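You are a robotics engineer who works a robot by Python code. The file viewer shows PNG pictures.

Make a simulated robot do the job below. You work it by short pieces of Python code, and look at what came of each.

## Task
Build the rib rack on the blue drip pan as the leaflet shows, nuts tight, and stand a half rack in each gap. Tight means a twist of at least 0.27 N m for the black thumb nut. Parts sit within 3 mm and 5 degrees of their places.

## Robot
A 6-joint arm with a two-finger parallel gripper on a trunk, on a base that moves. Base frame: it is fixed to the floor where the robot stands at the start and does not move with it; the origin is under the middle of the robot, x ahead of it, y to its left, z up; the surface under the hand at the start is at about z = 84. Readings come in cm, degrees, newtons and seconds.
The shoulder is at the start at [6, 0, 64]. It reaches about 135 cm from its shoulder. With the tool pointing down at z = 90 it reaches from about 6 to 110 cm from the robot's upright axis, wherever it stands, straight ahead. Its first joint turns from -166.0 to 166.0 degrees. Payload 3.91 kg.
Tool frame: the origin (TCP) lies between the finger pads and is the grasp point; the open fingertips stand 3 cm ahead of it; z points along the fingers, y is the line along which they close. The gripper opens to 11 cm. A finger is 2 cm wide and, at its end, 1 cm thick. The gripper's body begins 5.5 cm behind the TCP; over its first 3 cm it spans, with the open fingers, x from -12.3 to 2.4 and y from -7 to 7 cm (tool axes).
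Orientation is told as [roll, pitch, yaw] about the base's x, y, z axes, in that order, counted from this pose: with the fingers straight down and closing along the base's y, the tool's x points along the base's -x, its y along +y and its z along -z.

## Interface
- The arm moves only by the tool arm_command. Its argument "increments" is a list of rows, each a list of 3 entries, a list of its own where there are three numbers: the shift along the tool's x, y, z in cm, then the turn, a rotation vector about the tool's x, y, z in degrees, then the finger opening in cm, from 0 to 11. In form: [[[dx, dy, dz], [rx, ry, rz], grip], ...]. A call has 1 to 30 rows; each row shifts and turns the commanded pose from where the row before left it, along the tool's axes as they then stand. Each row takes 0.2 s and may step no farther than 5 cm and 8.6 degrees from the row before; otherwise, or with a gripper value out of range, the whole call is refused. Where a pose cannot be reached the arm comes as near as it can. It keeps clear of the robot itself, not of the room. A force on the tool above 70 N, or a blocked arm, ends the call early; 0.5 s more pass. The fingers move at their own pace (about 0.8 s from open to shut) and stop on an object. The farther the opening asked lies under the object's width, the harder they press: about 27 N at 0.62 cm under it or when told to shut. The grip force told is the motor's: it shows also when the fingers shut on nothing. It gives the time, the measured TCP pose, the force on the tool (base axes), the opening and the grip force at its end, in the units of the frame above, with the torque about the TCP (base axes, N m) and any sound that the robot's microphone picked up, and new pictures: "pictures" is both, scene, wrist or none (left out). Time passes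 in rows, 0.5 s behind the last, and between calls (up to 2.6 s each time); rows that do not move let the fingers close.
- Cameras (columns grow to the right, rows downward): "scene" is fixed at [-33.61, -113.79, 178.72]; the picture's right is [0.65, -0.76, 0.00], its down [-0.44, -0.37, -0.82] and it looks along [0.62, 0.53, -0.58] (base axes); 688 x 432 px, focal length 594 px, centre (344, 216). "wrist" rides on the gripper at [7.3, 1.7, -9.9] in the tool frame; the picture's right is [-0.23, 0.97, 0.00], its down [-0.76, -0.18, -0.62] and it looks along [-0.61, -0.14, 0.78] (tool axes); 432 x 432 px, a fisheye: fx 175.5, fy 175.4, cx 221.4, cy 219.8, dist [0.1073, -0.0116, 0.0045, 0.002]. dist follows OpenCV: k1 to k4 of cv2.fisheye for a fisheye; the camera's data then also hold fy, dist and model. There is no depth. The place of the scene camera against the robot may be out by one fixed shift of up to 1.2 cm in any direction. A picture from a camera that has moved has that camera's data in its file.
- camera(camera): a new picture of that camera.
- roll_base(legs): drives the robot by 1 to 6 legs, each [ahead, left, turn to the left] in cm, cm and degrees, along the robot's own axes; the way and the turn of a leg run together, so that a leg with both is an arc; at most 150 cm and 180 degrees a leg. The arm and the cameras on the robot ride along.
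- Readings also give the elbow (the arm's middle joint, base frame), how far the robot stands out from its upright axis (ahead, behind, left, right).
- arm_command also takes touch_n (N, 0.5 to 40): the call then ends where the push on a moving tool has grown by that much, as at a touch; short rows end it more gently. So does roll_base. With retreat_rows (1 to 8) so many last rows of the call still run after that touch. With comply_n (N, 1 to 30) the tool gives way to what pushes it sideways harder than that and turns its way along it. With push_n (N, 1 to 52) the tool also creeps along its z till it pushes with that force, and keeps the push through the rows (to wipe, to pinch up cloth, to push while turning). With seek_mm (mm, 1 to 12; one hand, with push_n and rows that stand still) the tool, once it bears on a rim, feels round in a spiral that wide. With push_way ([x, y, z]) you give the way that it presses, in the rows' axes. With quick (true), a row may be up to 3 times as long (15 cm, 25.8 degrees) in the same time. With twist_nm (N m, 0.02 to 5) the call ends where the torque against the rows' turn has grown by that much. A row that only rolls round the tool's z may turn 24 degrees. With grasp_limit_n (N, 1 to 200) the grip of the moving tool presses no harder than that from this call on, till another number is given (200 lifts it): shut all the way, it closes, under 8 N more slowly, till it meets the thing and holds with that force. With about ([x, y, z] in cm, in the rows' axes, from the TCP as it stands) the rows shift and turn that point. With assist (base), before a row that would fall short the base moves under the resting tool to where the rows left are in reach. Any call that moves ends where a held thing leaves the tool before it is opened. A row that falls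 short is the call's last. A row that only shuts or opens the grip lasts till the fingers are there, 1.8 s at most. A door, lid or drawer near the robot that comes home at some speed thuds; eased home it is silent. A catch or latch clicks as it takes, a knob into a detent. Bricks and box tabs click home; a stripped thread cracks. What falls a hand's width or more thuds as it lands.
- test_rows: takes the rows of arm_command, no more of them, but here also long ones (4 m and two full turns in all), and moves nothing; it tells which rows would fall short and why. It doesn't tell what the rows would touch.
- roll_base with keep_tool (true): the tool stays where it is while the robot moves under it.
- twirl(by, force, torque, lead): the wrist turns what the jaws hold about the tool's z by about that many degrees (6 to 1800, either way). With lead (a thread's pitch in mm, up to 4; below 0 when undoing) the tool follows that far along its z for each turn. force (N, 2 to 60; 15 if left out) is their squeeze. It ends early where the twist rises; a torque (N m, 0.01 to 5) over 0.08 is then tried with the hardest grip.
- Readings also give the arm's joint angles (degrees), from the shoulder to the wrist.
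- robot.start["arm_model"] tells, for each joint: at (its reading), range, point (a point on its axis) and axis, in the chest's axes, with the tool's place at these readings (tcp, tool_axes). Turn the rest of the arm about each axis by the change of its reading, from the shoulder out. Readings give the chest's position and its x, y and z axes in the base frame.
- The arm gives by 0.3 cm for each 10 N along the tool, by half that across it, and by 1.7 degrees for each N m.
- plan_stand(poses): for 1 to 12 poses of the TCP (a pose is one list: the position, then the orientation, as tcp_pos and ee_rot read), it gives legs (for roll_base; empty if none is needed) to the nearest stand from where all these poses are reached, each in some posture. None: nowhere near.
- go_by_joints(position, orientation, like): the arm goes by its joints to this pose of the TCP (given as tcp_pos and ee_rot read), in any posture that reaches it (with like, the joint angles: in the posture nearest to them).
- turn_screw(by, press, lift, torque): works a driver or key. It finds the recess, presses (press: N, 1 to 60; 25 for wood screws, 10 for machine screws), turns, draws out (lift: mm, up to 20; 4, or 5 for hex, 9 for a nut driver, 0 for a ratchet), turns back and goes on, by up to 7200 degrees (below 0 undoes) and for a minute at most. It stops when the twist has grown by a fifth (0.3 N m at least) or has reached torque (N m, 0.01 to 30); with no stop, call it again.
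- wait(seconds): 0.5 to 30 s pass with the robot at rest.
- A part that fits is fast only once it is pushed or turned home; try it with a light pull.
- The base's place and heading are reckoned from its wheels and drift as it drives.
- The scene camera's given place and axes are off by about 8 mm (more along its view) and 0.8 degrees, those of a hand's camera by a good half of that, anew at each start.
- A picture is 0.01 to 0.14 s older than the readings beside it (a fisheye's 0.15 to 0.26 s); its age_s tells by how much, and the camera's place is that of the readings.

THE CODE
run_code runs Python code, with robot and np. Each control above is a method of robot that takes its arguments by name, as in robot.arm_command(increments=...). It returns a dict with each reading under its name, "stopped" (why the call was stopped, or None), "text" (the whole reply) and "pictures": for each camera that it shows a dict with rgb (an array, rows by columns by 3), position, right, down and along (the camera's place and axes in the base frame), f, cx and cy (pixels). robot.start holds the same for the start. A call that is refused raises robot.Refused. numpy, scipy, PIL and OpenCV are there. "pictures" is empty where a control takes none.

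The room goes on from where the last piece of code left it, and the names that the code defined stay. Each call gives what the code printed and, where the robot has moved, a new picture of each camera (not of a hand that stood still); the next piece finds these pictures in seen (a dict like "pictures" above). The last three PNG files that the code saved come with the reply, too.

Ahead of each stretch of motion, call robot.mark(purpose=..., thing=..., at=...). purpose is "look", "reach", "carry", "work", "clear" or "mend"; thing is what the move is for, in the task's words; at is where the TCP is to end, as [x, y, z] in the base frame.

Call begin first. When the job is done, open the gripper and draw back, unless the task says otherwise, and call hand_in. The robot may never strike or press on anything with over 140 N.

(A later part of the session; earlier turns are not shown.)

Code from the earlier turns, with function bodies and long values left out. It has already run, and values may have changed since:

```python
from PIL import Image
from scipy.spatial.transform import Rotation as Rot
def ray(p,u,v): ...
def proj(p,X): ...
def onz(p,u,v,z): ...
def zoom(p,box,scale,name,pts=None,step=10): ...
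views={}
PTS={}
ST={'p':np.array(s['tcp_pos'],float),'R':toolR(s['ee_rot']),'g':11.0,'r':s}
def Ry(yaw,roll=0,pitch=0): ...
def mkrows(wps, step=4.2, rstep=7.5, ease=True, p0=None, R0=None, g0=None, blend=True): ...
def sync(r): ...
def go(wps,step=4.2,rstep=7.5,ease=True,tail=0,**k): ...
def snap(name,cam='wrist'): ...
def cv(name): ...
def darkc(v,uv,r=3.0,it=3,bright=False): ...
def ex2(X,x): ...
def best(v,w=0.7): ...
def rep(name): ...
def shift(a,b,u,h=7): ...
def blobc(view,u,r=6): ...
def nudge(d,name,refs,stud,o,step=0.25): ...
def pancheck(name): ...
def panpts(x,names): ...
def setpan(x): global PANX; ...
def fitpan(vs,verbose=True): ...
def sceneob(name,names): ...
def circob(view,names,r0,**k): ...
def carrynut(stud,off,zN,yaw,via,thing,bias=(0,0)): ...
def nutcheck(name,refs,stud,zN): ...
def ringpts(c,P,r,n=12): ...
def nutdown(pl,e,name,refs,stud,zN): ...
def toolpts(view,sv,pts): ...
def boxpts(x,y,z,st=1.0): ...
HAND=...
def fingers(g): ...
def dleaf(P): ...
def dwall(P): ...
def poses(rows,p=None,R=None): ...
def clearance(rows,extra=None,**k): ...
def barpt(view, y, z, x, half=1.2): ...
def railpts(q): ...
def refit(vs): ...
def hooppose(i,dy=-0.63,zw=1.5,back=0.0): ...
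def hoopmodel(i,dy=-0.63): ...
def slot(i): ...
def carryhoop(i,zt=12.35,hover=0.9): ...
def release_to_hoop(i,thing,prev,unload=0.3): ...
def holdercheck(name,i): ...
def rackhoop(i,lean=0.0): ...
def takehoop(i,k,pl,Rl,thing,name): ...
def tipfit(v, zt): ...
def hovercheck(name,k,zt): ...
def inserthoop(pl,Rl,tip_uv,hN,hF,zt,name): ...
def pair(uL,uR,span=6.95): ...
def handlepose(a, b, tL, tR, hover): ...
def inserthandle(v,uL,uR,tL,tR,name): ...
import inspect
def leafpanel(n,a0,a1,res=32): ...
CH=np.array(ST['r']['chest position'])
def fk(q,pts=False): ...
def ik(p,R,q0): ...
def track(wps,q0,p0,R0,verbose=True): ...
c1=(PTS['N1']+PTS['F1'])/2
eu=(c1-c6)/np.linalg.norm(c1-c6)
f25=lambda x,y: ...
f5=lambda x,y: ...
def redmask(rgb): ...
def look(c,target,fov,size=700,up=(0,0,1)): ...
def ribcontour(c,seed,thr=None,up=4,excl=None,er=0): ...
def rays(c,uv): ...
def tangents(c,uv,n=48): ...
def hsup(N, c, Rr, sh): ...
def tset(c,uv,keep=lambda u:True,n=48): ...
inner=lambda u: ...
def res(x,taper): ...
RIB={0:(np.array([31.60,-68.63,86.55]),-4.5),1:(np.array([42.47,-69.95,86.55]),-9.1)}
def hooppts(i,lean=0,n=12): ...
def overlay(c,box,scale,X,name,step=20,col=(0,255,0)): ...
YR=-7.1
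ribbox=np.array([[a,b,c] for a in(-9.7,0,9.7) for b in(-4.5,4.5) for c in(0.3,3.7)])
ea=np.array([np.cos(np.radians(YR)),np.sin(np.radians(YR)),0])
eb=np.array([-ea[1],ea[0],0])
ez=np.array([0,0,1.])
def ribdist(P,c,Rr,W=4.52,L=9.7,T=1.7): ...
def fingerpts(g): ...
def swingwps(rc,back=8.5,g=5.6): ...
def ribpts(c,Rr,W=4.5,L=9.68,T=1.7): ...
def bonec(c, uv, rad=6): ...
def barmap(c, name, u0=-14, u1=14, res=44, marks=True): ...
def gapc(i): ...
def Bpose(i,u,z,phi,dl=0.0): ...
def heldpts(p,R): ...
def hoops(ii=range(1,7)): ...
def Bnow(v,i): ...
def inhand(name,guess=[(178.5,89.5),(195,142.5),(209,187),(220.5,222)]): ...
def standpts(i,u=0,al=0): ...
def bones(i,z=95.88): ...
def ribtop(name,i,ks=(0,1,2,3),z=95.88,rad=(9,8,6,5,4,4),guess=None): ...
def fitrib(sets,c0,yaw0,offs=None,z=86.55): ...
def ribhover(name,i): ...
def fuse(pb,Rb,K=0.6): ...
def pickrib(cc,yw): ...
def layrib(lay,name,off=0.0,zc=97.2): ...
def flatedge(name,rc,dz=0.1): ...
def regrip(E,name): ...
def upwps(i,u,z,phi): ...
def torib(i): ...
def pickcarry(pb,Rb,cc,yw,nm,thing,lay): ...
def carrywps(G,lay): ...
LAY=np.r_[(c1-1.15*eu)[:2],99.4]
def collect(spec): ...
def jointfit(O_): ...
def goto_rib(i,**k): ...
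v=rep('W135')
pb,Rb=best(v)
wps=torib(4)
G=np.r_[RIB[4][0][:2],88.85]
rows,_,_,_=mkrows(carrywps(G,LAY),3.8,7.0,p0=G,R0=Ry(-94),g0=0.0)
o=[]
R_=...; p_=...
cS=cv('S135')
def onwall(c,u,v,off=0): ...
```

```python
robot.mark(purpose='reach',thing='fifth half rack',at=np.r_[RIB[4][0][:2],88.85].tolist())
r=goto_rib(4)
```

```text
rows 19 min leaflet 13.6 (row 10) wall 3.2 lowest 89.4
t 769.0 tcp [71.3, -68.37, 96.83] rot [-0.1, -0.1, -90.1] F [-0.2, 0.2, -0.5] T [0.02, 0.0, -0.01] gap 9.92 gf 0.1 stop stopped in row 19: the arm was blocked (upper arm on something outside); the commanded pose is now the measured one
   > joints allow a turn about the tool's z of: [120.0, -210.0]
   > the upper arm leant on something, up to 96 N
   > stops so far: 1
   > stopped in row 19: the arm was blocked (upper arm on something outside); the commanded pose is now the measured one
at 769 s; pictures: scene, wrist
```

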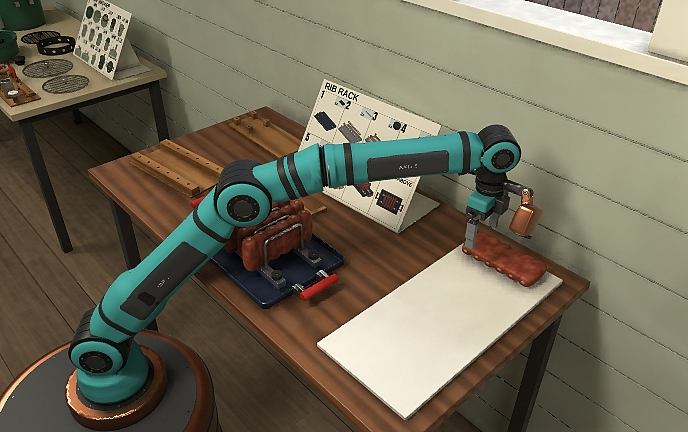

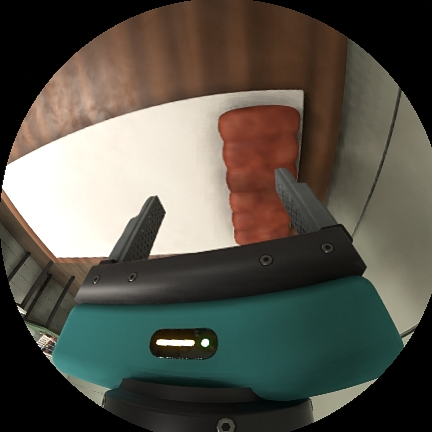

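```python
pb,Rb,cc,yw=ribhover('W136',4)
```

```text
W136 cam in tool [ 7.505  1.59  -9.946] rel cmd [ 7.505  1.59  -9.946]
   best [ 71.225 -68.239  96.847] [ -0.068  -0.093 -90.123]  minus cmd [-0.075  0.131  0.017]
rib 4 seen at [ 75.972 -72.805  86.55 ] -5.4 rms 0.04 earlier [ 76.249 -72.525  86.55 ] -4.0
at 769 s; pictures: b.png
```

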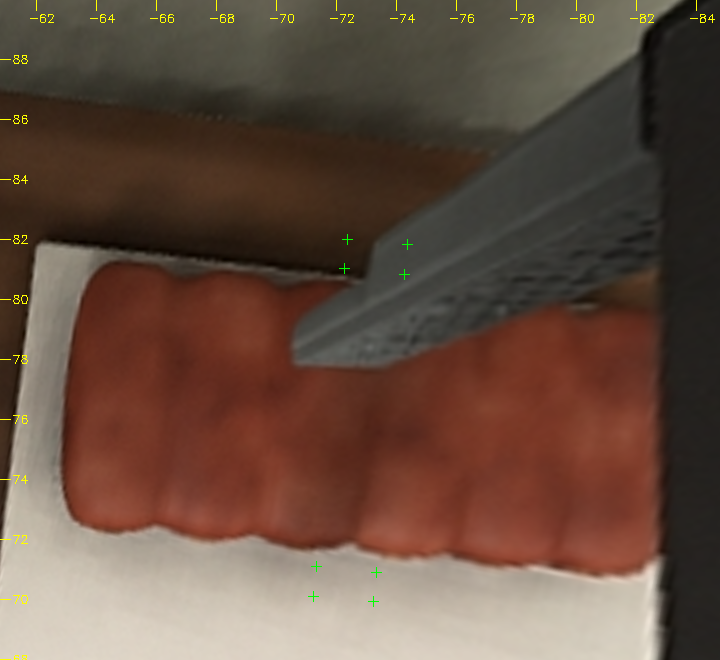

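```python
print(ST['r']['text'])
s=snap('S136','scene')
d=np.abs(s['rgb'].astype(float)-views['S135']['rgb'].astype(float)).mean(-1)
Image.fromarray(np.clip(d*5,0,255).astype(np.uint8)).resize((1376,864)).save('/tmp/a.png')
zoom(s,(60,170,360,380),4.5,'/tmp/b.png',step=20)
for nm,u in [('pan corner',(265,306)),('handle',(303,296)),('nut',(276,275)),('rib bone',(247,239)),('table corner',(589,282)),('table left corner',(90,170)),('board corner',(405,418)),('last rib',(525,283)),('leaflet',(398,232))]:
    print(nm,np.round(shift('S135','S136',np.array(u,float)),2))
cS=cv('S136'); e1,e2=onz(cS,90,170,84.0),onz(cS,352,431,84.0); print('front edge',e1,e2)
```

```text
time: 769.0
tcp_pos: [71.3, -68.37, 96.83]
ee_rot: [-0.1, -0.1, -90.1]
wrist_force: [-0.2, 0.2, -0.5]
torque: [0.02, 0.0, -0.01]
finger_gap: 9.92
grasp_force: 0.1
joint angles: [46.3, 37.5, 0.0, 47.1, -0.1, 95.1, 43.8]
elbow: [33.52, -28.94, 108.17]
joints allow a turn about the tool's z of: [120.0, -210.0]
the upper arm leant on something, up to 96 N
robot x, y, heading: [-0.04, 0.27, 0.0]
stands out: [77.8, 30.5, 30.5, 80.7]
chest position: [6.31, -0.29, 64.0]
chest axes: [[1.0, 0.0, -0.0044], [0.0, 1.0, 0.0038], [0.0044, -0.0038, 1.0]]
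stops so far: 1
stopped in row 19: the arm was blocked (upper arm on something outside); the commanded pose is now the measured one
pan corner [0.03 0.01]
handle [ 0.03 -0.05]
nut [-0.01  0.06]
rib bone [ 1.95 -0.67]
table corner [ 0.43 -0.68]
table left corner [-0.02  0.  ]
board corner [-0.08  0.01]
last rib [ 0.01 -0.04]
leaflet [ 1.19 -3.35]
front edge [34.464 43.772 84.   ] [ 16.338 -74.028  84.   ]
at 769 s; pictures: a.png, b.png
```

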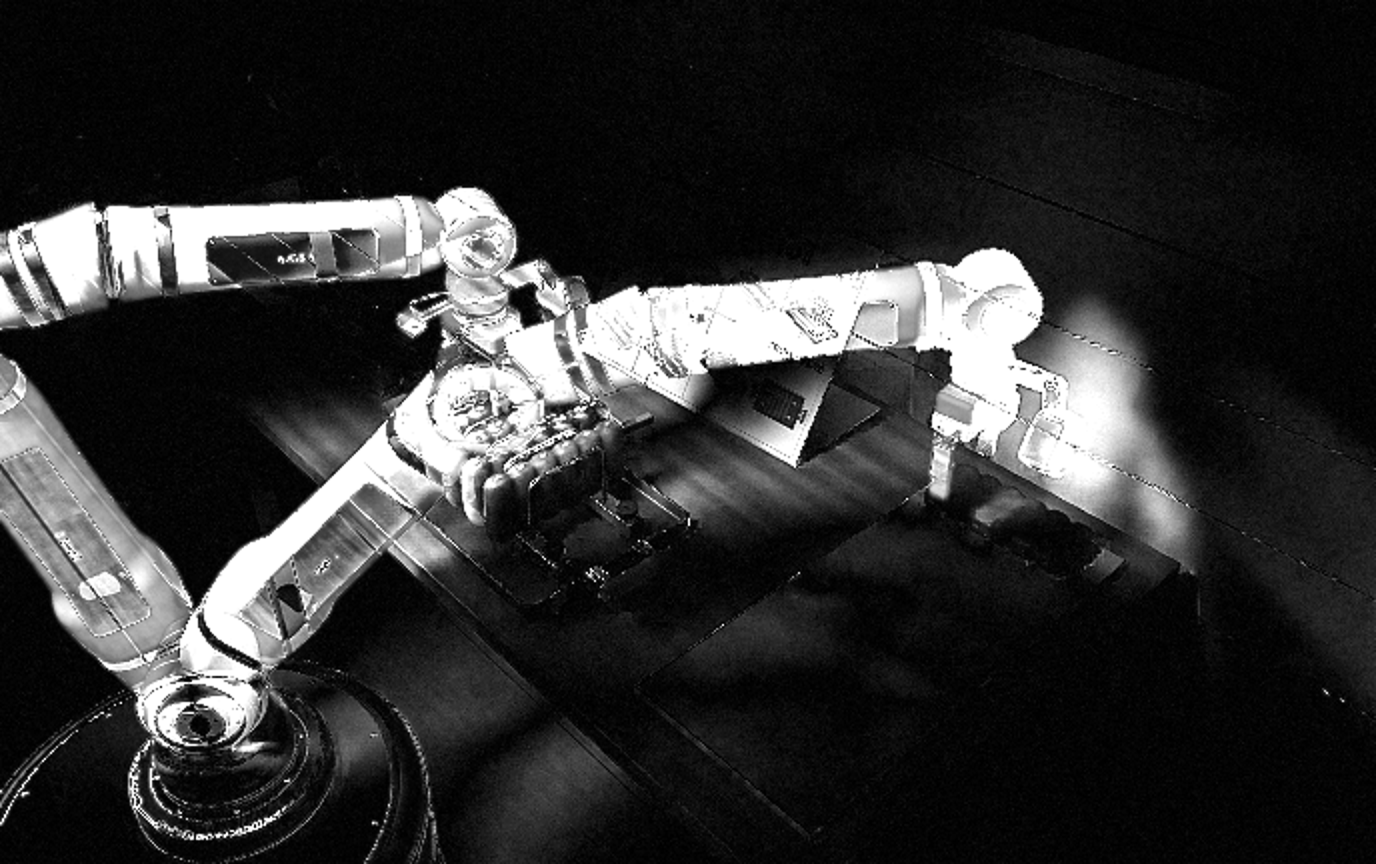

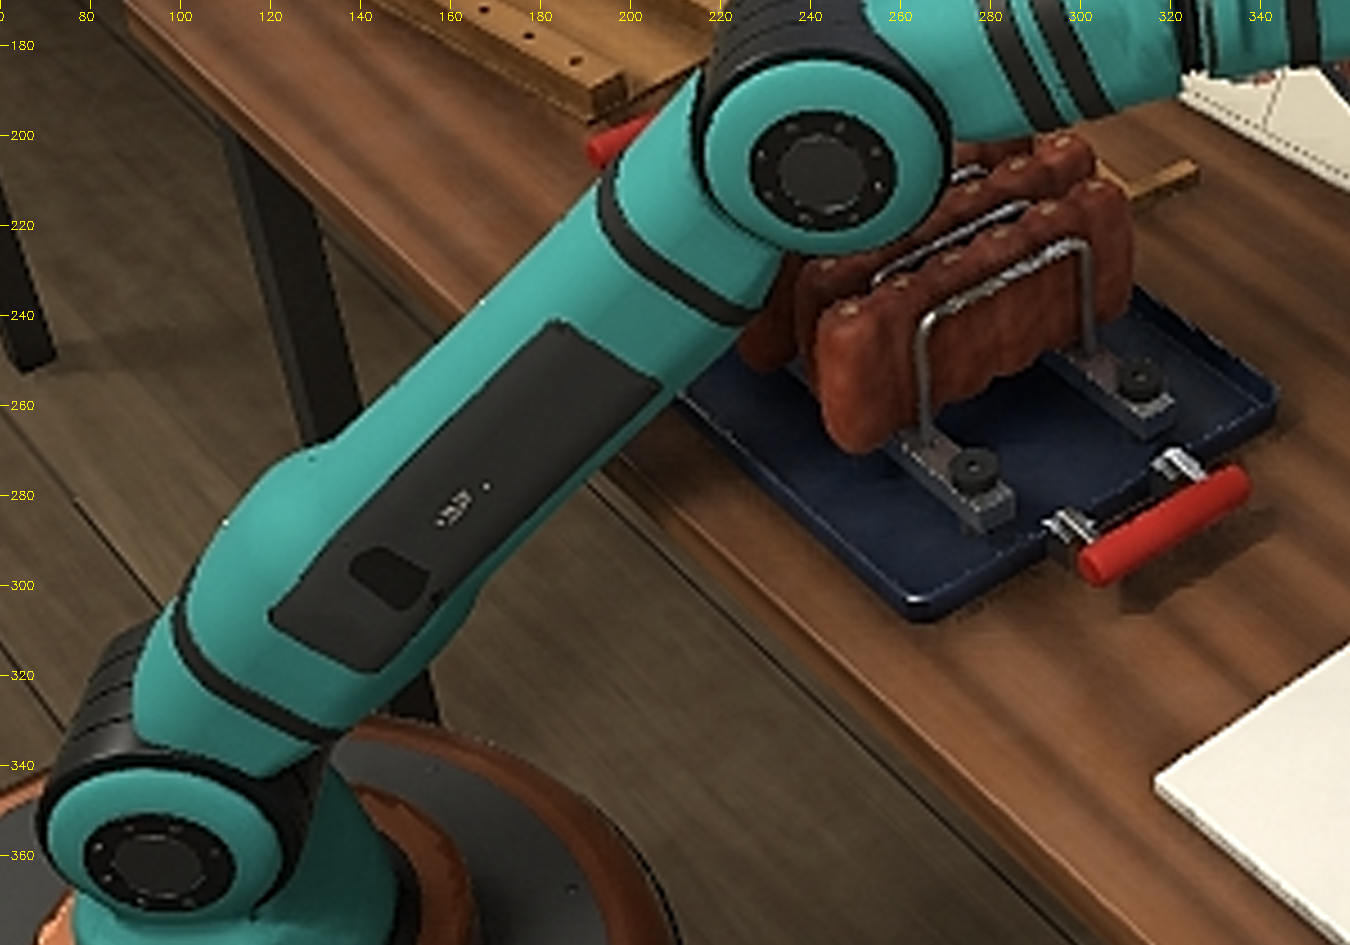

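```python
cS=cv('S135'); zoom(cS,(150,220,360,420),5,'/tmp/b.png',step=20)
Eg=np.array([onz(cS,u,v,84.0) for u,v in [(90,170),(211,282),(320,375.6)]]); print(Eg)
ims=[]
for n in ['S135','S136']:
    zoom(views[n],(215,190,325,280),6.4,'/tmp/t.png',step=20); ims.append(np.array(Image.open('/tmp/t.png')))
Image.fromarray(np.hstack(ims)).save('/tmp/a.png')
edge=np.array([Eg[1]+(Eg[2]-Eg[0])*t for t in np.linspace(-0.6,0.6,400)])
ribtops=np.vstack([gapc(i)+ez*95.9+np.outer(np.linspace(-9.7,9.7,12),ea)+eb*b for i in range(2,6) for b in(-1.6,1.6)])
def segd(P,a,b):
    t=np.clip((P-a)@(b-a)/((b-a)@(b-a)),0,1); return np.linalg.norm(P-a-np.outer(t,b-a),axis=1).min()
def armclear(p,R,q0,sh=np.zeros(3)):
    q,e=ik(np.array(p)-sh,R,q0); J=fk(q,True)[2]+sh
    return q,segd(edge,J[1],J[3]),min(segd(ribtops,J[1],J[3]),segd(ribtops,J[3],J[4]),segd(ribtops,J[4],J[5]))
qn=np.array(ST['r']['joint angles'])
for nm,p,yaw in [('now',[71.3,-68.4,96.8],-90),('blocked about',[74.5,-71.2,95.8],-93),('blocked about',[75.5,-72,94.5],-94),('4th pick',[64.5,-72.3,88.8],-97.7),('5th pick',[76,-72.8,88.8],-95),('handle pick',[86.6,28,88.6],-98)]:
    q,a,b=armclear(p,Ry(yaw),qn if p[1]<0 else [-19,26,0,75,0,79,117]); print(nm,np.round(q),'edge %.1f ribs %.1f'%(a,b))
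ed=(Eg[2]-Eg[0])/np.linalg.norm(Eg[2]-Eg[0]); print(ed)
for k in (15,20,25,30,35,40):
    q,a,b=armclear([76,-72.8,88.8],Ry(-95),qn,ed*k); print(k,np.round(ed*k,1),np.round(q),'edge %.1f ribs %.1f'%(a,b))
```

```text
[[ 34.464  43.772  84.   ]
 [ 25.7   -23.263  84.   ]
 [ 21.914 -61.207  84.   ]]
now [46. 38.  0. 46. -0. 95. 44.] edge 6.5 ribs 4.8
blocked about [ 46.  46.   0.  34.  -0. 100.  47.] edge 2.7 ribs 0.6
blocked about [ 46.  48.   0.  31.  -0. 101.  48.] edge 1.5 ribs 1.4
4th pick [51. 35.  0. 60. -0. 85. 47.] edge 9.0 ribs 8.5
5th pick [46. 47.  0. 39. -0. 94. 49.] edge 2.0 ribs 0.8
handle pick [-19.  27.   0.  74.  -0.  79. 117.] edge 10.1 ribs 23.4
[-0.119 -0.993  0.   ]
15 [ -1.8 -14.9   0. ] [39. 34.  0. 61. -0. 84. 56.] edge 7.2 ribs 6.1
20 [ -2.4 -19.9   0. ] [36. 31.  0. 66. -0. 82. 59.] edge 8.3 ribs 8.7
25 [ -3.  -24.8   0. ] [33. 29.  0. 71. -0. 81. 62.] edge 9.2 ribs 11.5
30 [ -3.6 -29.8   0. ] [30. 27.  0. 74. -0. 79. 65.] edge 10.0 ribs 14.5
35 [ -4.2 -34.8   0. ] [27. 25.  0. 77. -0. 78. 68.] edge 10.6 ribs 17.7
40 [ -4.7 -39.7   0. ] [24. 23.  0. 80. -0. 77. 71.] edge 11.2 ribs 21.1
at 769 s; pictures: b.png, t.png, a.png
```

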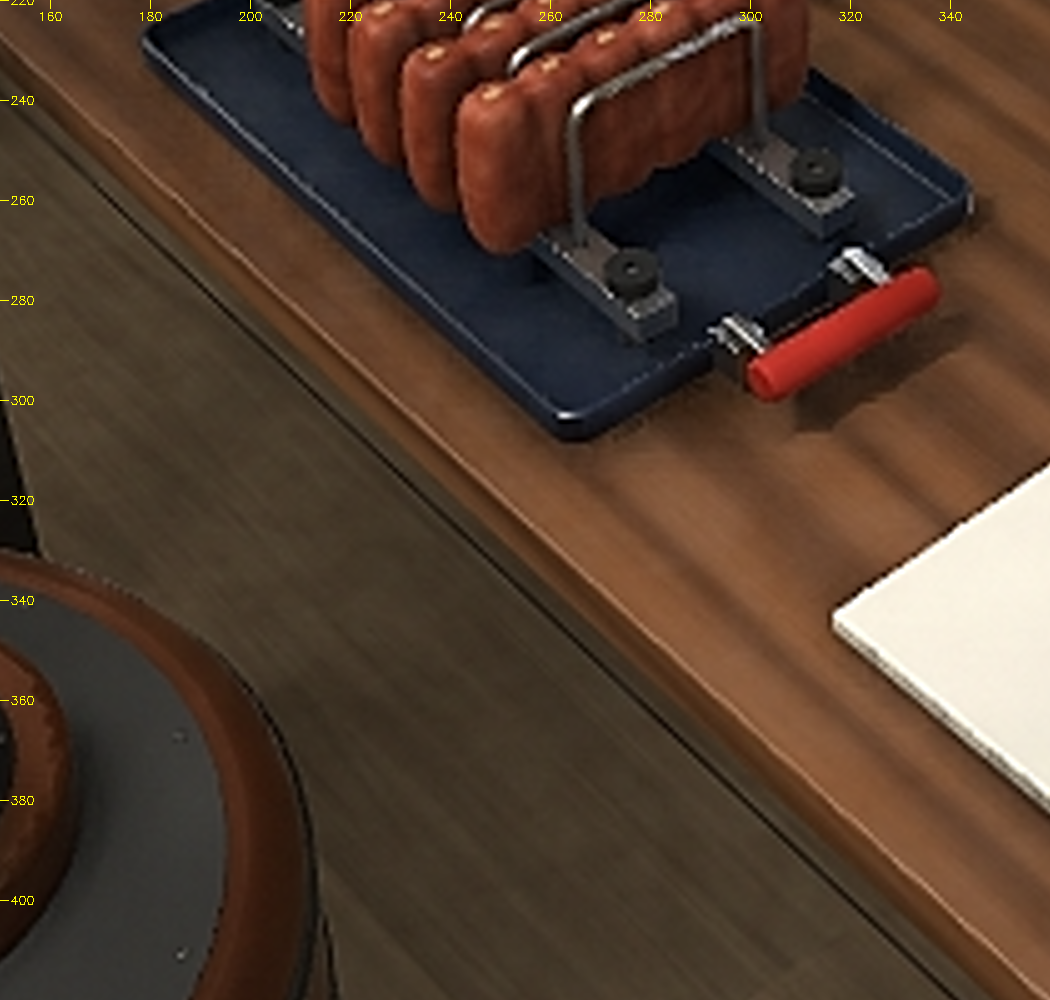

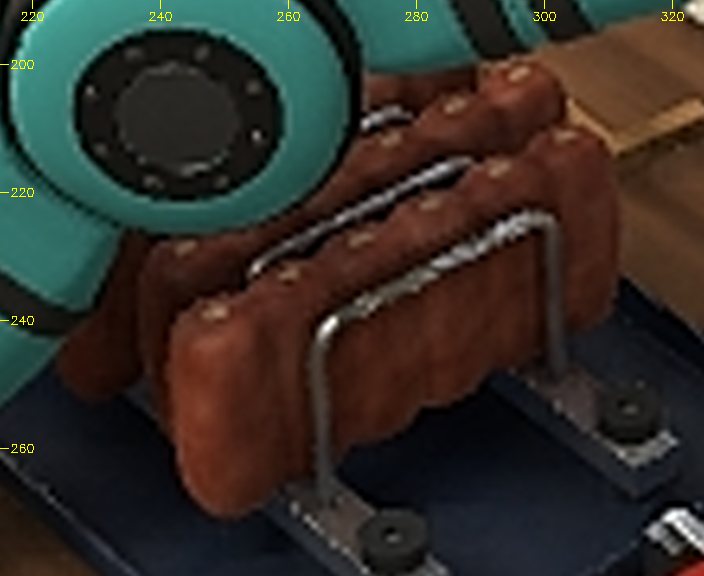

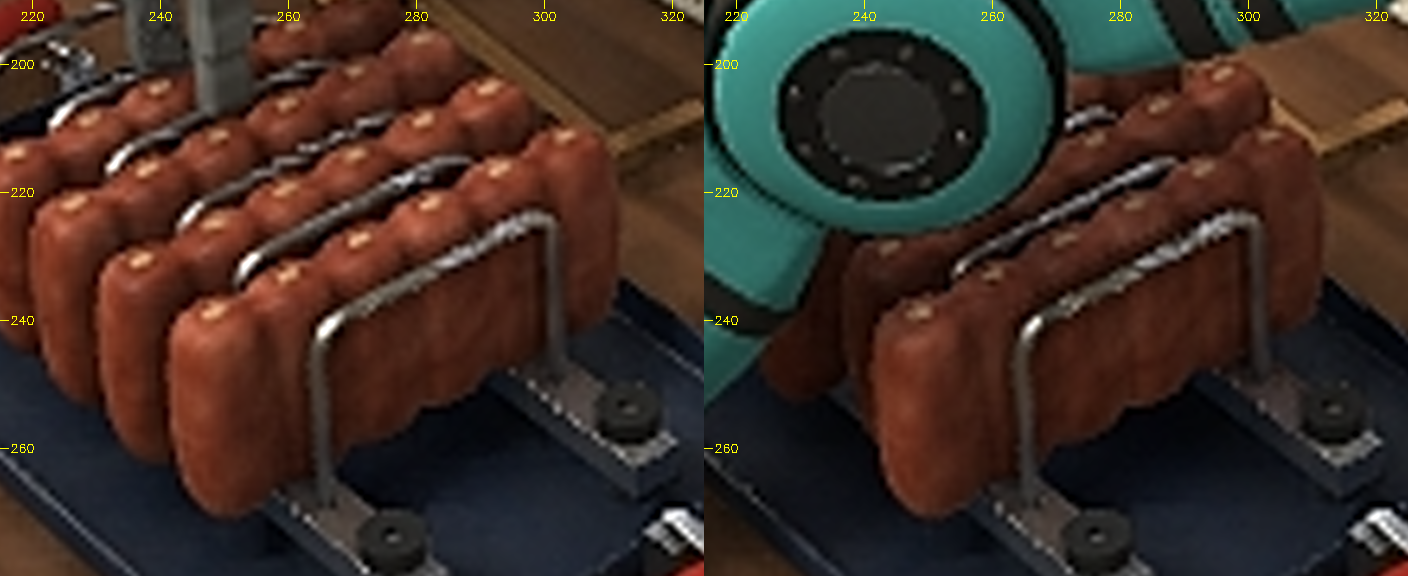

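```python
sync(ST['r']); p0=ST['p']; rad=np.array([p0[0]-6,p0[1],0]); rad/=np.linalg.norm(rad)
T1=p0-rad*14+[0,0,4]
for f in (0,0.25,0.5,1): 
    q,a,b=armclear(p0+(T1-p0)*f,ST['R'],qn); print(np.round(q),'edge %.1f ribs %.1f'%(a,b))
rows,_,_,_=mkrows([(T1,None,9.95)],1.5); clearance(rows)
robot.mark(purpose='mend',thing='upper arm clear of the rack',at=T1.tolist())
r=go([(T1,None,9.95)],1.5,tail=2)
```

```text
[46. 38.  0. 46. -0. 95. 44.] edge 6.5 ribs 4.9
[46. 34.  0. 53. -0. 93. 44.] edge 8.8 ribs 8.4
[46. 29.  0. 60. -0. 91. 44.] edge 10.8 ribs 11.2
[46. 21.  0. 70. -0. 89. 44.] edge 14.1 ribs 16.2
rows 11 min leaflet 14.0 (row 2) wall 9.1 lowest 94.0
t 772.2 tcp [61.47, -58.02, 100.85] rot [-0.1, -0.1, -90.1] F [-0.2, 0.3, 0.2] T [-0.01, 0.0, 0.04] gap 9.92 gf 0.0 stop None
   > mean force: [-0.27, 0.14, -0.06]
   > joints allow a turn about the tool's z of: [120.0, -210.0]
   > stops so far: 1
   err [-0.16   0.226  0.02 ] [0. 0. 0.] joints [46.3, 20.4, 0.0, 70.3, -0.1, 89.0, 43.8]
at 772 s; pictures: scene, wrist
```

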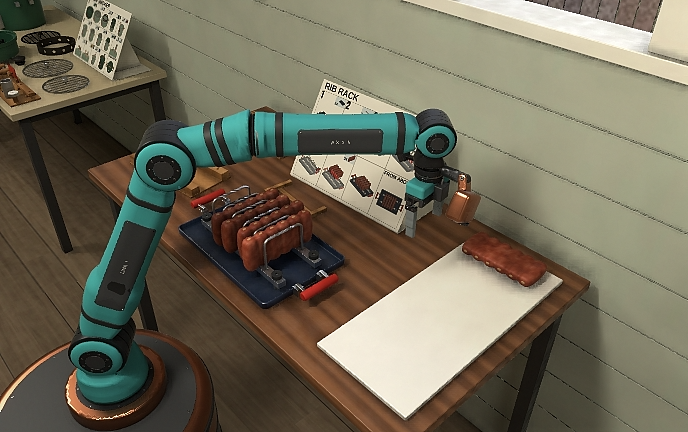

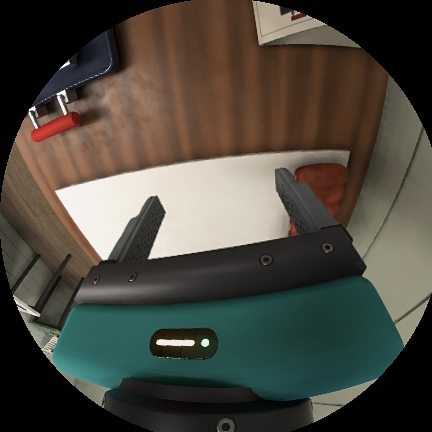

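```python
s=snap('S137','scene'); v=rep('W137')
overlay(cv('S137'),(170,160,350,320),7,np.vstack([bones(i) for i in range(2,6)]),'/tmp/a.png')
Image.fromarray(v['rgb']).resize((864,864),Image.BICUBIC).save('/tmp/b.png')
```

```text
W137 cam in tool [ 7.316  1.8   -9.826] rel cmd [ 7.542  1.639 -9.846]
   best [ 61.543 -58.024 100.784] [ -0.09   -0.103 -90.081]  minus cmd [-0.088  0.222 -0.046]
at 772 s; pictures: a.png, b.png
```

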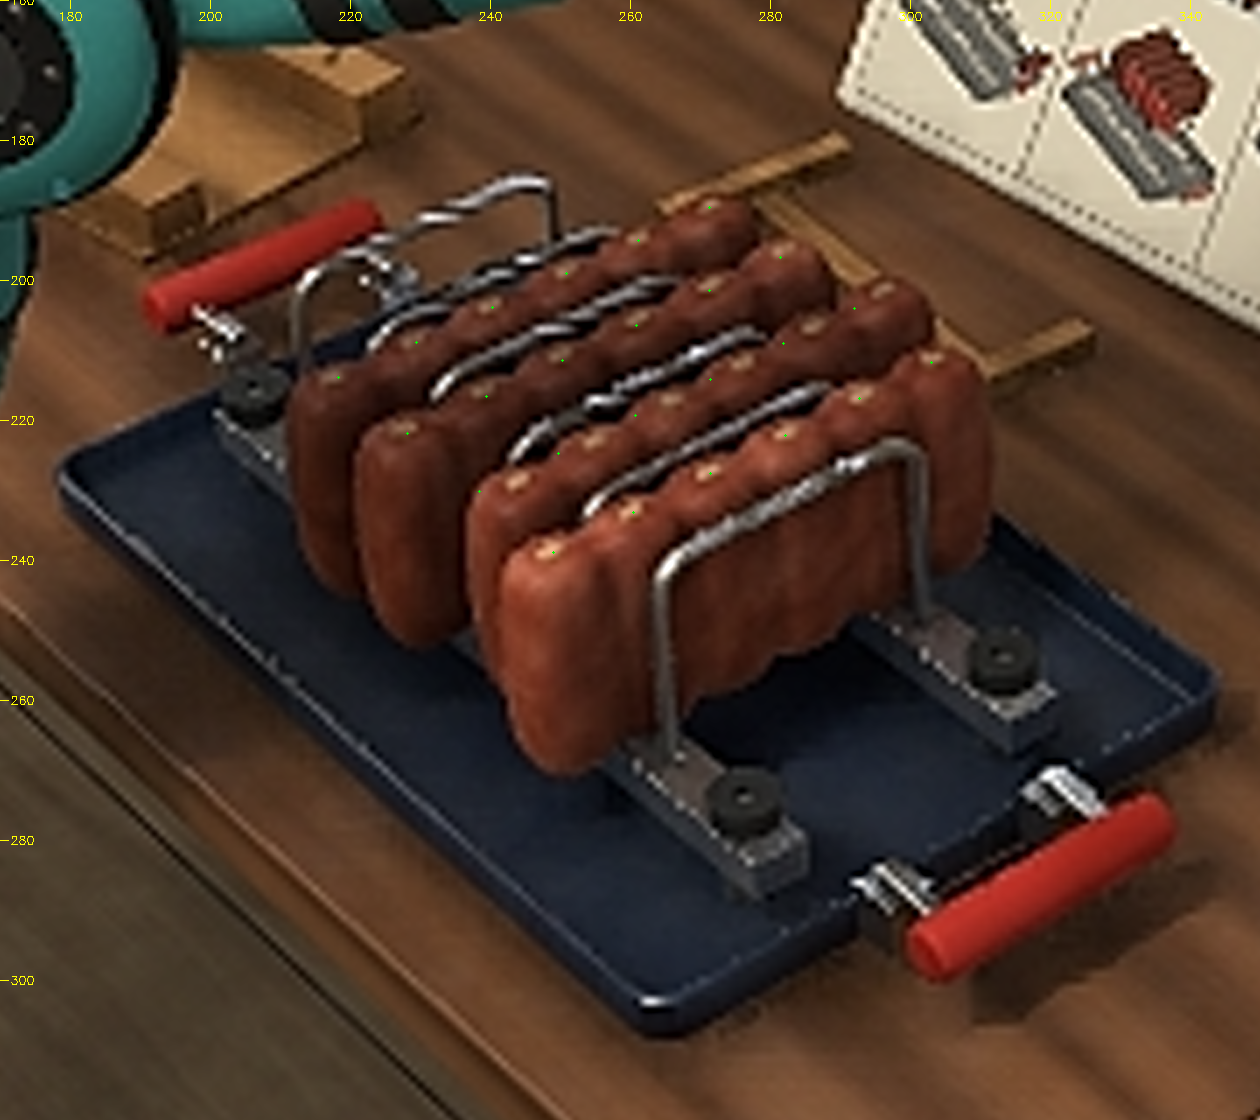

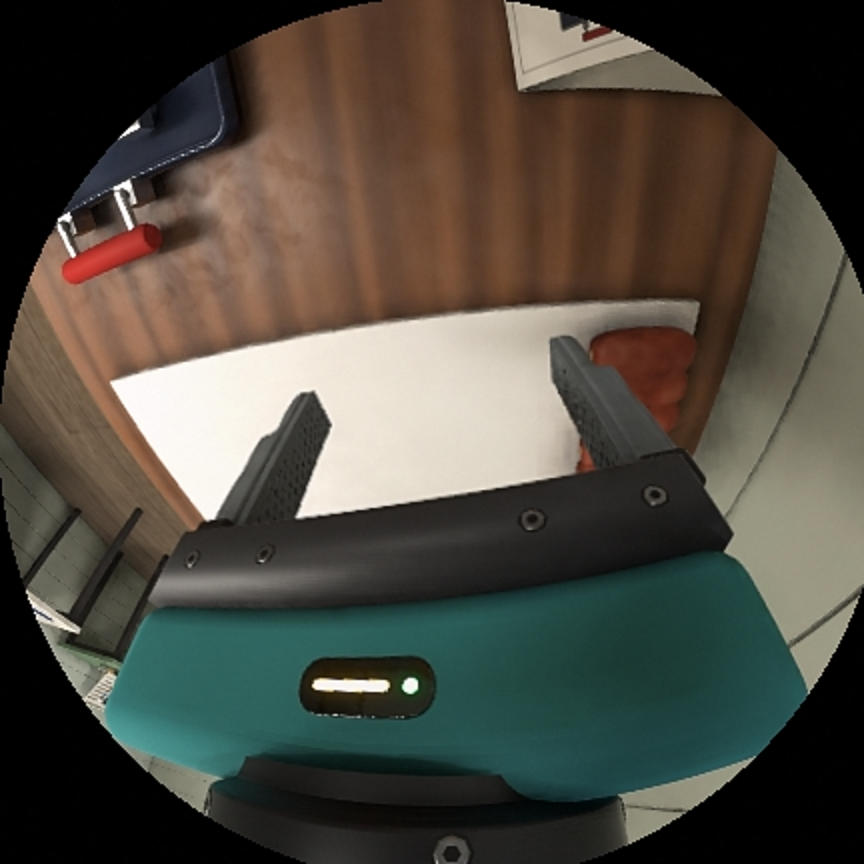

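```python
SHIFT=ed*30; print(SHIFT)
for f in (0.33,0.66,1): 
    q,a,b=armclear(ST['p'],ST['R'],np.array(ST['r']['joint angles']),SHIFT*f); print(np.round(q),'edge %.1f ribs %.1f'%(a,b))
robot.mark(purpose='reach',thing='fifth half rack',at=[76.0,-72.8,88.85])
r=robot.roll_base(legs=[[float(SHIFT[0]),float(SHIFT[1]),0.0]],keep_tool=True); print(r['text']); sync(r)
```

```text
[ -3.561 -29.788   0.   ]
[40. 15.  0. 79. -0. 86. 50.] edge 15.9 ribs 18.9
[33. 10.  0. 85. -0. 85. 57.] edge 17.4 ribs 21.0
[25.  6.  0. 90. -0. 84. 65.] edge 18.6 ribs 23.2
time: 779.0
tcp_pos: [61.7, -58.35, 101.01]
ee_rot: [-0.1, -0.1, -90.0]
wrist_force: [0.3, -0.9, 0.1]
torque: [-0.03, -0.02, 0.0]
finger_gap: 9.92
grasp_force: 0.1
joint angles: [25.5, 5.4, 0.0, 90.3, -0.1, 84.2, 64.5]
elbow: [11.84, -34.34, 122.5]
robot x, y, heading: [-3.43, -30.11, 0.1]
stands out: [71.6, 30.5, 30.5, 40.6]
chest position: [2.72, -30.34, 64.0]
chest axes: [[1.0, 0.0023, -0.0033], [-0.0023, 1.0, 0.0011], [0.0033, -0.0011, 1.0]]
stops so far: 1
at 779 s; pictures: scene, wrist
```

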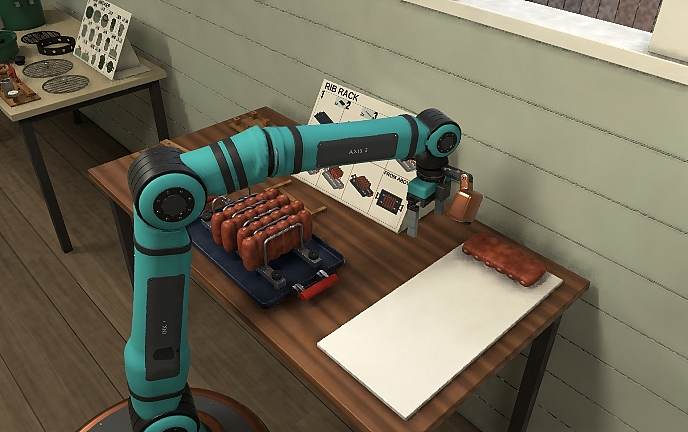

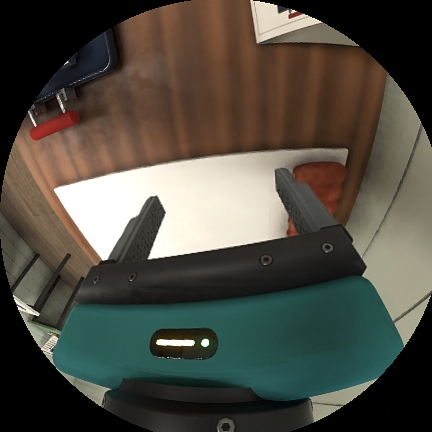

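```python
def armpath(rows,q0=None):
    sh=np.array(ST['r']['chest position'])-CH; sh[2]=0; q=np.array(ST['r']['joint angles']) if q0 is None else q0; o=[]
    for p_,R_,g_ in poses(rows):
        q,a,b=armclear(p_,R_,q,sh); o.append((a,b,q[5]))
    o=np.array(o); print('arm axis to table edge %.1f, to ribs %.1f, max j6 %.0f'%(o[:,0].min(),o[:,1].min(),o[:,2].max())); return o[:,0].min()>8.8 and o[:,1].min()>9
RIB[4]=(np.array([76.05,-72.7,86.55]),-5.0)
Hh=np.r_[RIB[4][0][:2],92.4]; RG=Ry(-95)
wps=[(Hh+[-1.5,1.5,3.0],RG,9.95),(Hh,RG,9.95)]
rows,_,_,_=mkrows(wps+[(Hh-[0,0,3.6],RG,9.95)],3.0); clearance(rows)
if armpath(rows): r=go(wps,3.0,tail=1)
```

```text
rows 10 min leaflet 13.6 (row 3) wall 3.4 lowest 85.8
arm axis to table edge 10.0, to ribs 14.7, max j6 84
t 781.3 tcp [75.91, -72.6, 92.41] rot [-0.1, -0.2, -94.7] F [-0.4, -0.5, -0.3] T [0.01, -0.02, -0.02] gap 9.92 gf 0.0 stop None
   > joints allow a turn about the tool's z of: [100.0, -230.0]
   > stops so far: 1
   err [-0.14  0.1   0.01] [-0.191  0.117  0.3  ] joints [30.1, 25.0, 0.0, 72.2, -0.2, 82.5, 64.7]
at 781 s; pictures: scene, wrist
```

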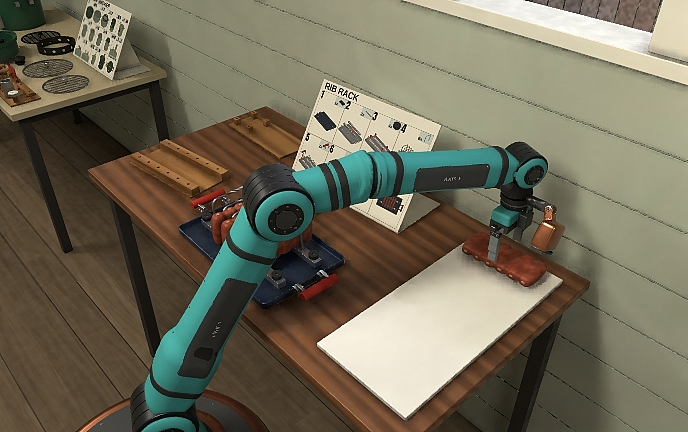

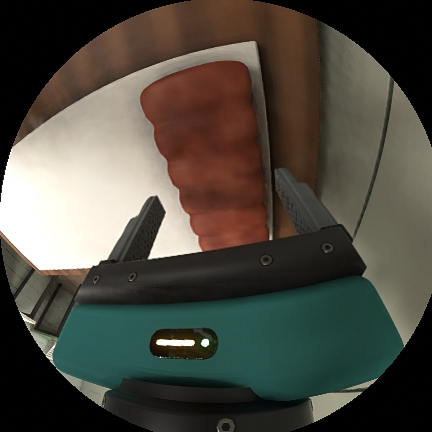

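```python
pb,Rb,cc,yw=ribhover('W138',4)
```

```text
W138 cam in tool [ 7.338  1.664 -9.939] rel cmd [ 7.469  1.495 -9.92 ]
   best [ 75.881 -72.585  92.424] [ -0.117  -0.203 -94.73 ]  minus cmd [-0.169  0.115  0.024]
rib 4 seen at [ 76.016 -72.798  86.55 ] -4.83 rms 0.03 earlier [ 76.05 -72.7   86.55] -5.0
at 781 s; pictures: b.png
```

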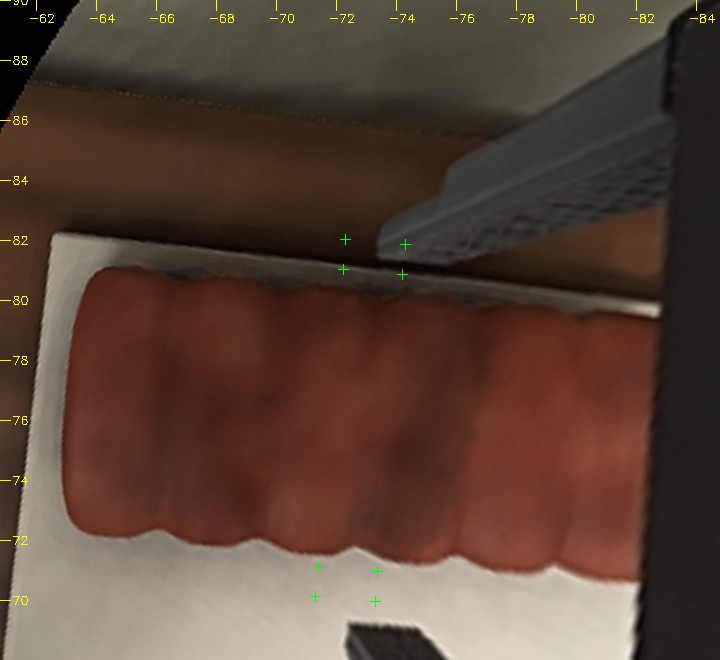

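```python
fuse(pb,Rb,0.5); G=pickrib(cc,-4.9)
if G is not None and 8.7<ST['r']['finger_gap']<9.2:
    v=rep('W139')
    T2=np.r_[(LAY+SHIFT)[:2],103.5]
    wps=[(G+[-0.3,0,3.0],None,0.0),(G+[-5,2,9],Ry(-92),0.0),(np.array([55,-58,102.5]),Ry(-55),0.0),(T2,Ry(YR),0.0)]
    rows,_,_,_=mkrows(wps,3.8,7.0); clearance(rows,extra=ribbox)
    if armpath(rows):
        robot.mark(purpose='carry',thing='fifth half rack',at=LAY.tolist())
        r=go(wps,3.8,7.0,tail=1)
```

```text
t 783.4 tcp [76.26, -72.72, 88.76] rot [0.0, 0.1, -95.0] F [0.4, -0.4, -0.8] T [-0.03, 0.0, -0.03] gap 9.92 gf 0.1 stop None
   > joints allow a turn about the tool's z of: [100.0, -230.0]
   > stops so far: 1
   err [ 0.244  0.078 -0.09 ] [ 0.1   -0.009 -0.1  ] joints [30.2, 25.7, 0.0, 75.0, 0.1, 79.0, 64.9]
t 784.2 tcp [76.26, -72.72, 88.75] rot [0.0, 0.1, -95.0] F [-0.5, -0.3, 0.9] T [0.02, -0.12, 0.05] gap 8.99 gf 27.1 stop None
   > mean force: [-0.03, 0.09, -0.01]
   > joints allow a turn about the tool's z of: [100.0, -230.0]
   > stops so far: 1
W139 cam in tool [ 7.345  1.718 -9.827] rel cmd [ 7.423  1.967 -9.74 ]
   best [ 76.267 -72.704  88.687] [ -0.051   0.088 -95.006]  minus cmd [ 0.251  0.094 -0.163]
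rows 17 min leaflet 13.6 (row 4) wall 3.6 lowest 87.0
arm axis to table edge 10.1, to ribs 14.9, max j6 88
t 788.8 tcp [40.02, -42.54, 103.46] rot [0.2, 0.1, -7.2] F [0.2, 0.3, -5.0] T [0.01, 0.0, 0.01] gap 8.99 gf 26.5 stop None
   > joints allow a turn about the tool's z of: [180.0, -160.0]
   > stops so far: 1
   err [ 0.057  0.063 -0.04 ] [ 0.211  0.074 -0.1  ] joints [18.4, -19.6, 0.0, 111.6, 0.2, 88.0, -11.2]
at 789 s; pictures: scene, wrist
```

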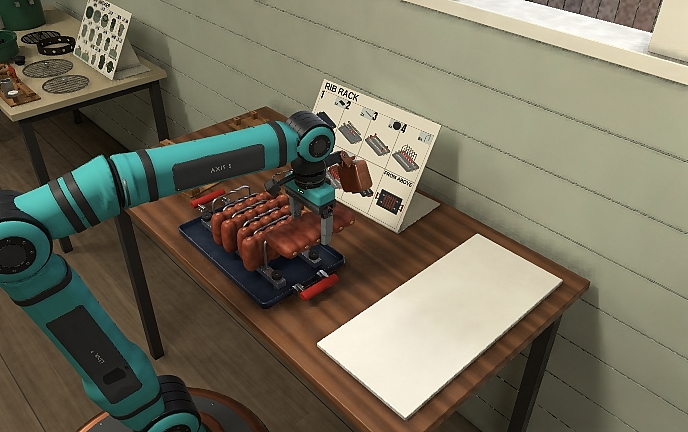

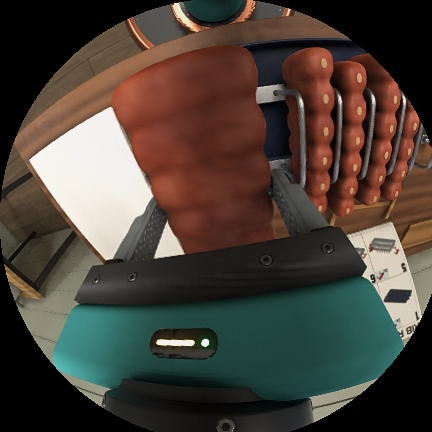

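```python
v=rep('W140'); barmap(cv('W140'),'/tmp/a.png',-13,13,44)
print(ST['r']['robot x, y, heading'])
bx,by,bh=ST['r']['robot x, y, heading']; dW=np.array([-0.04-bx,0.27-by]); a=np.radians(bh); leg=[float(dW@[np.cos(a),np.sin(a)]),float(dW@[-np.sin(a),np.cos(a)]),0.0]; print(leg)
robot.mark(purpose='carry',thing='fifth half rack',at=LAY.tolist())
r=robot.roll_base(legs=[leg]); print(r['text']); sync(r)
```

```text
W140 cam in tool [ 7.217  1.654 -9.762] rel cmd [ 7.148  1.703 -9.74 ]
   best [ 40.084 -42.586 103.348] [ 0.156  0.119 -7.208]  minus cmd [ 0.121  0.017 -0.152]
[-3.43, -30.1, 0.1]
[3.443000459208377, 30.364037080696153, 0.0]
time: 790.9
tcp_pos: [43.42, -13.28, 103.32]
ee_rot: [0.4, 0.1, -7.0]
wrist_force: [0.2, 0.9, -5.9]
torque: [0.0, 0.0, -0.01]
finger_gap: 8.99
grasp_force: 26.7
joint angles: [18.6, -19.6, 0.0, 111.7, 0.2, 88.0, -11.2]
elbow: [-8.67, 4.09, 121.43]
robot x, y, heading: [0.46, -1.02, 0.2]
stands out: [56.0, 30.5, 30.5, 30.5]
chest position: [6.09, -0.93, 63.95]
chest axes: [[1.0, 0.0032, -0.0015], [-0.0032, 1.0, 0.0005], [0.0015, -0.0005, 1.0]]
stops so far: 1
at 791 s; pictures: scene, wrist, a.png
```

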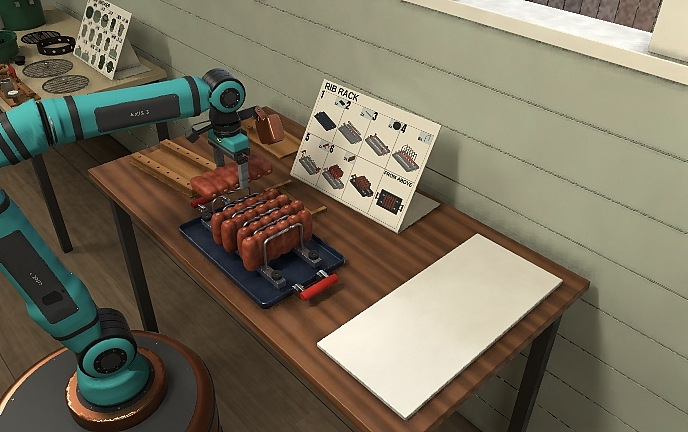

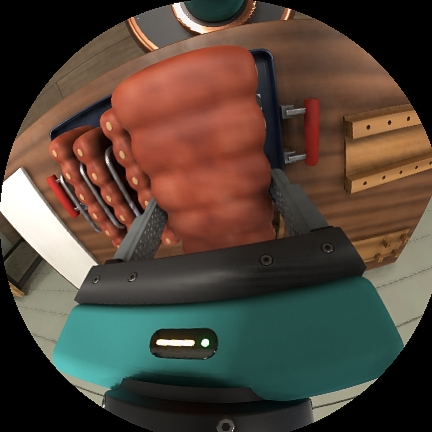

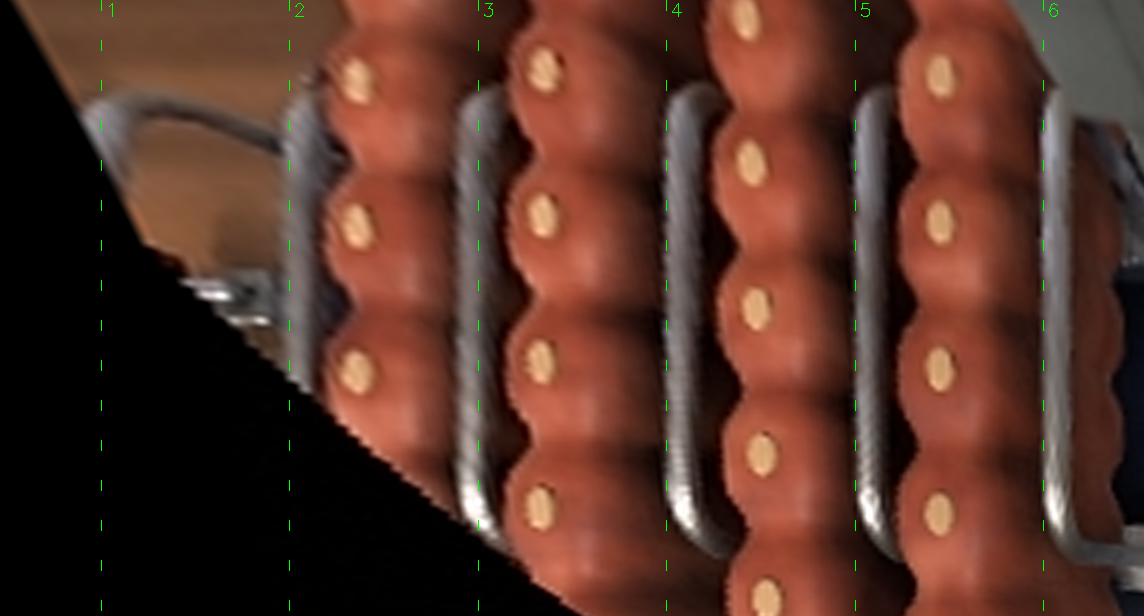

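```python
v=rep('W141'); s=snap('S141','scene'); pb,Rb=best(v); print('from hoop 1',(pb-c1)@eu,(pb-c1)@ea)
known=np.vstack([bones(5)+ea*0.09+eb*0.08,bones(3)-ea*0.08+eb*0.11,bones(2)]+[PTS[k] for k in('kLf','kLn','kRf','kRn','tLf','tLn','tRf','tRn')])
overlay(cv('W141'),(0,20,400,290),3.3,known,'/tmp/b.png',step=50)
```

```text
W141 cam in tool [ 7.342  1.871 -9.984] rel cmd [ 7.342  1.871 -9.984]
   best [ 43.411 -13.171 103.363] [ 0.341  0.146 -7.059]  minus cmd [-0.009  0.109  0.043]
from hoop 1 -1.5182020739976883 -0.08599873045951376
at 791 s; pictures: b.png
```

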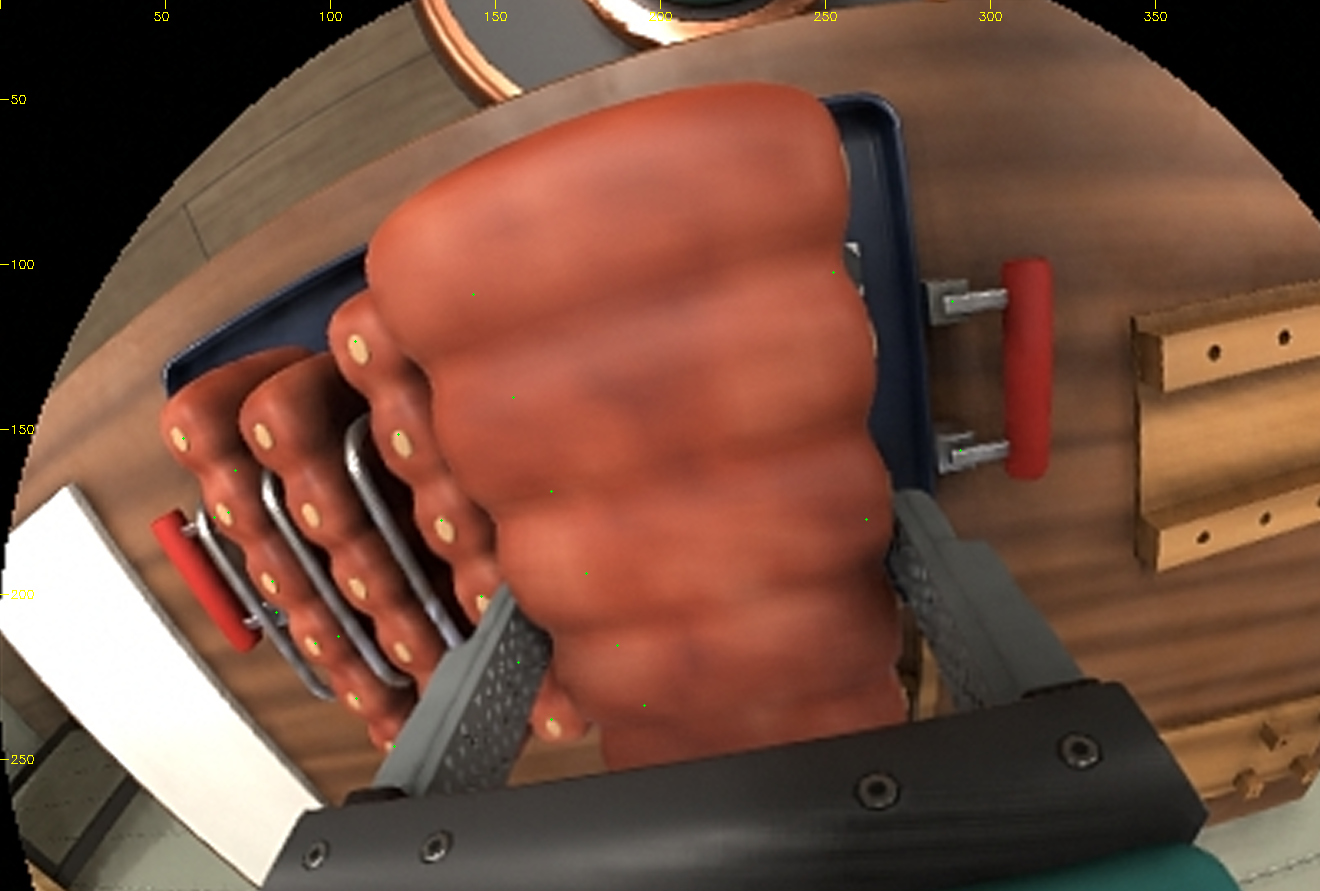

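```python
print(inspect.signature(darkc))
def holes_off(name):
    c=cv(name); out=[]
    for k in ['hn0','hn1','hf0','hf1','hn5','hn4','hf5','hf4']:
        u0=proj(c,PTS[k])
        if 340<u0[0]<415 and 100<u0[1]<200:
            g=c['rgb'].astype(float).mean(-1); ys,xs=np.mgrid[int(u0[1])-4:int(u0[1])+6,int(u0[0])-4:int(u0[0])+6]; w=g[ys,xs]; w=np.clip(0.65*np.median(w)-w,0,None); u=np.array([(xs*w).sum(),(ys*w).sum()])/w.sum()
            out.append(onz(c,*u,PTS[k][2])-PTS[k])
    print(name,'holder holes off',np.round(np.mean(out,0),2),len(out))
for n in ('W111','W120','W129','W141'): 
    holes_off(n)
    c=cv(n); P0=np.array([gapc(5)+ez*95.92+ea*(0.09+(k-2.5)*3.218)+eb*0.08 for k in range(5)]); print('    rib 5 bones off',np.round(np.mean([onz(c,*bonec(c,u,5),95.92)-P for u,P in zip(proj(c,P0),P0)],0),2))
barmap(cv('S137'),'/tmp/a.png',-13,13,44);
```

```text
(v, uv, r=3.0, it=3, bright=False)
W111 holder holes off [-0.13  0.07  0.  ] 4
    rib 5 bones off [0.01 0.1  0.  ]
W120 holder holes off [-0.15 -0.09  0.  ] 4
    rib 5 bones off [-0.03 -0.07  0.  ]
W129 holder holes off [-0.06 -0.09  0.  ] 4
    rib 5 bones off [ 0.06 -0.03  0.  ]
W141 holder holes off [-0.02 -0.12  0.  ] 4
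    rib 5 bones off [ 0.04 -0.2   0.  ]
at 791 s; pictures: a.png
```

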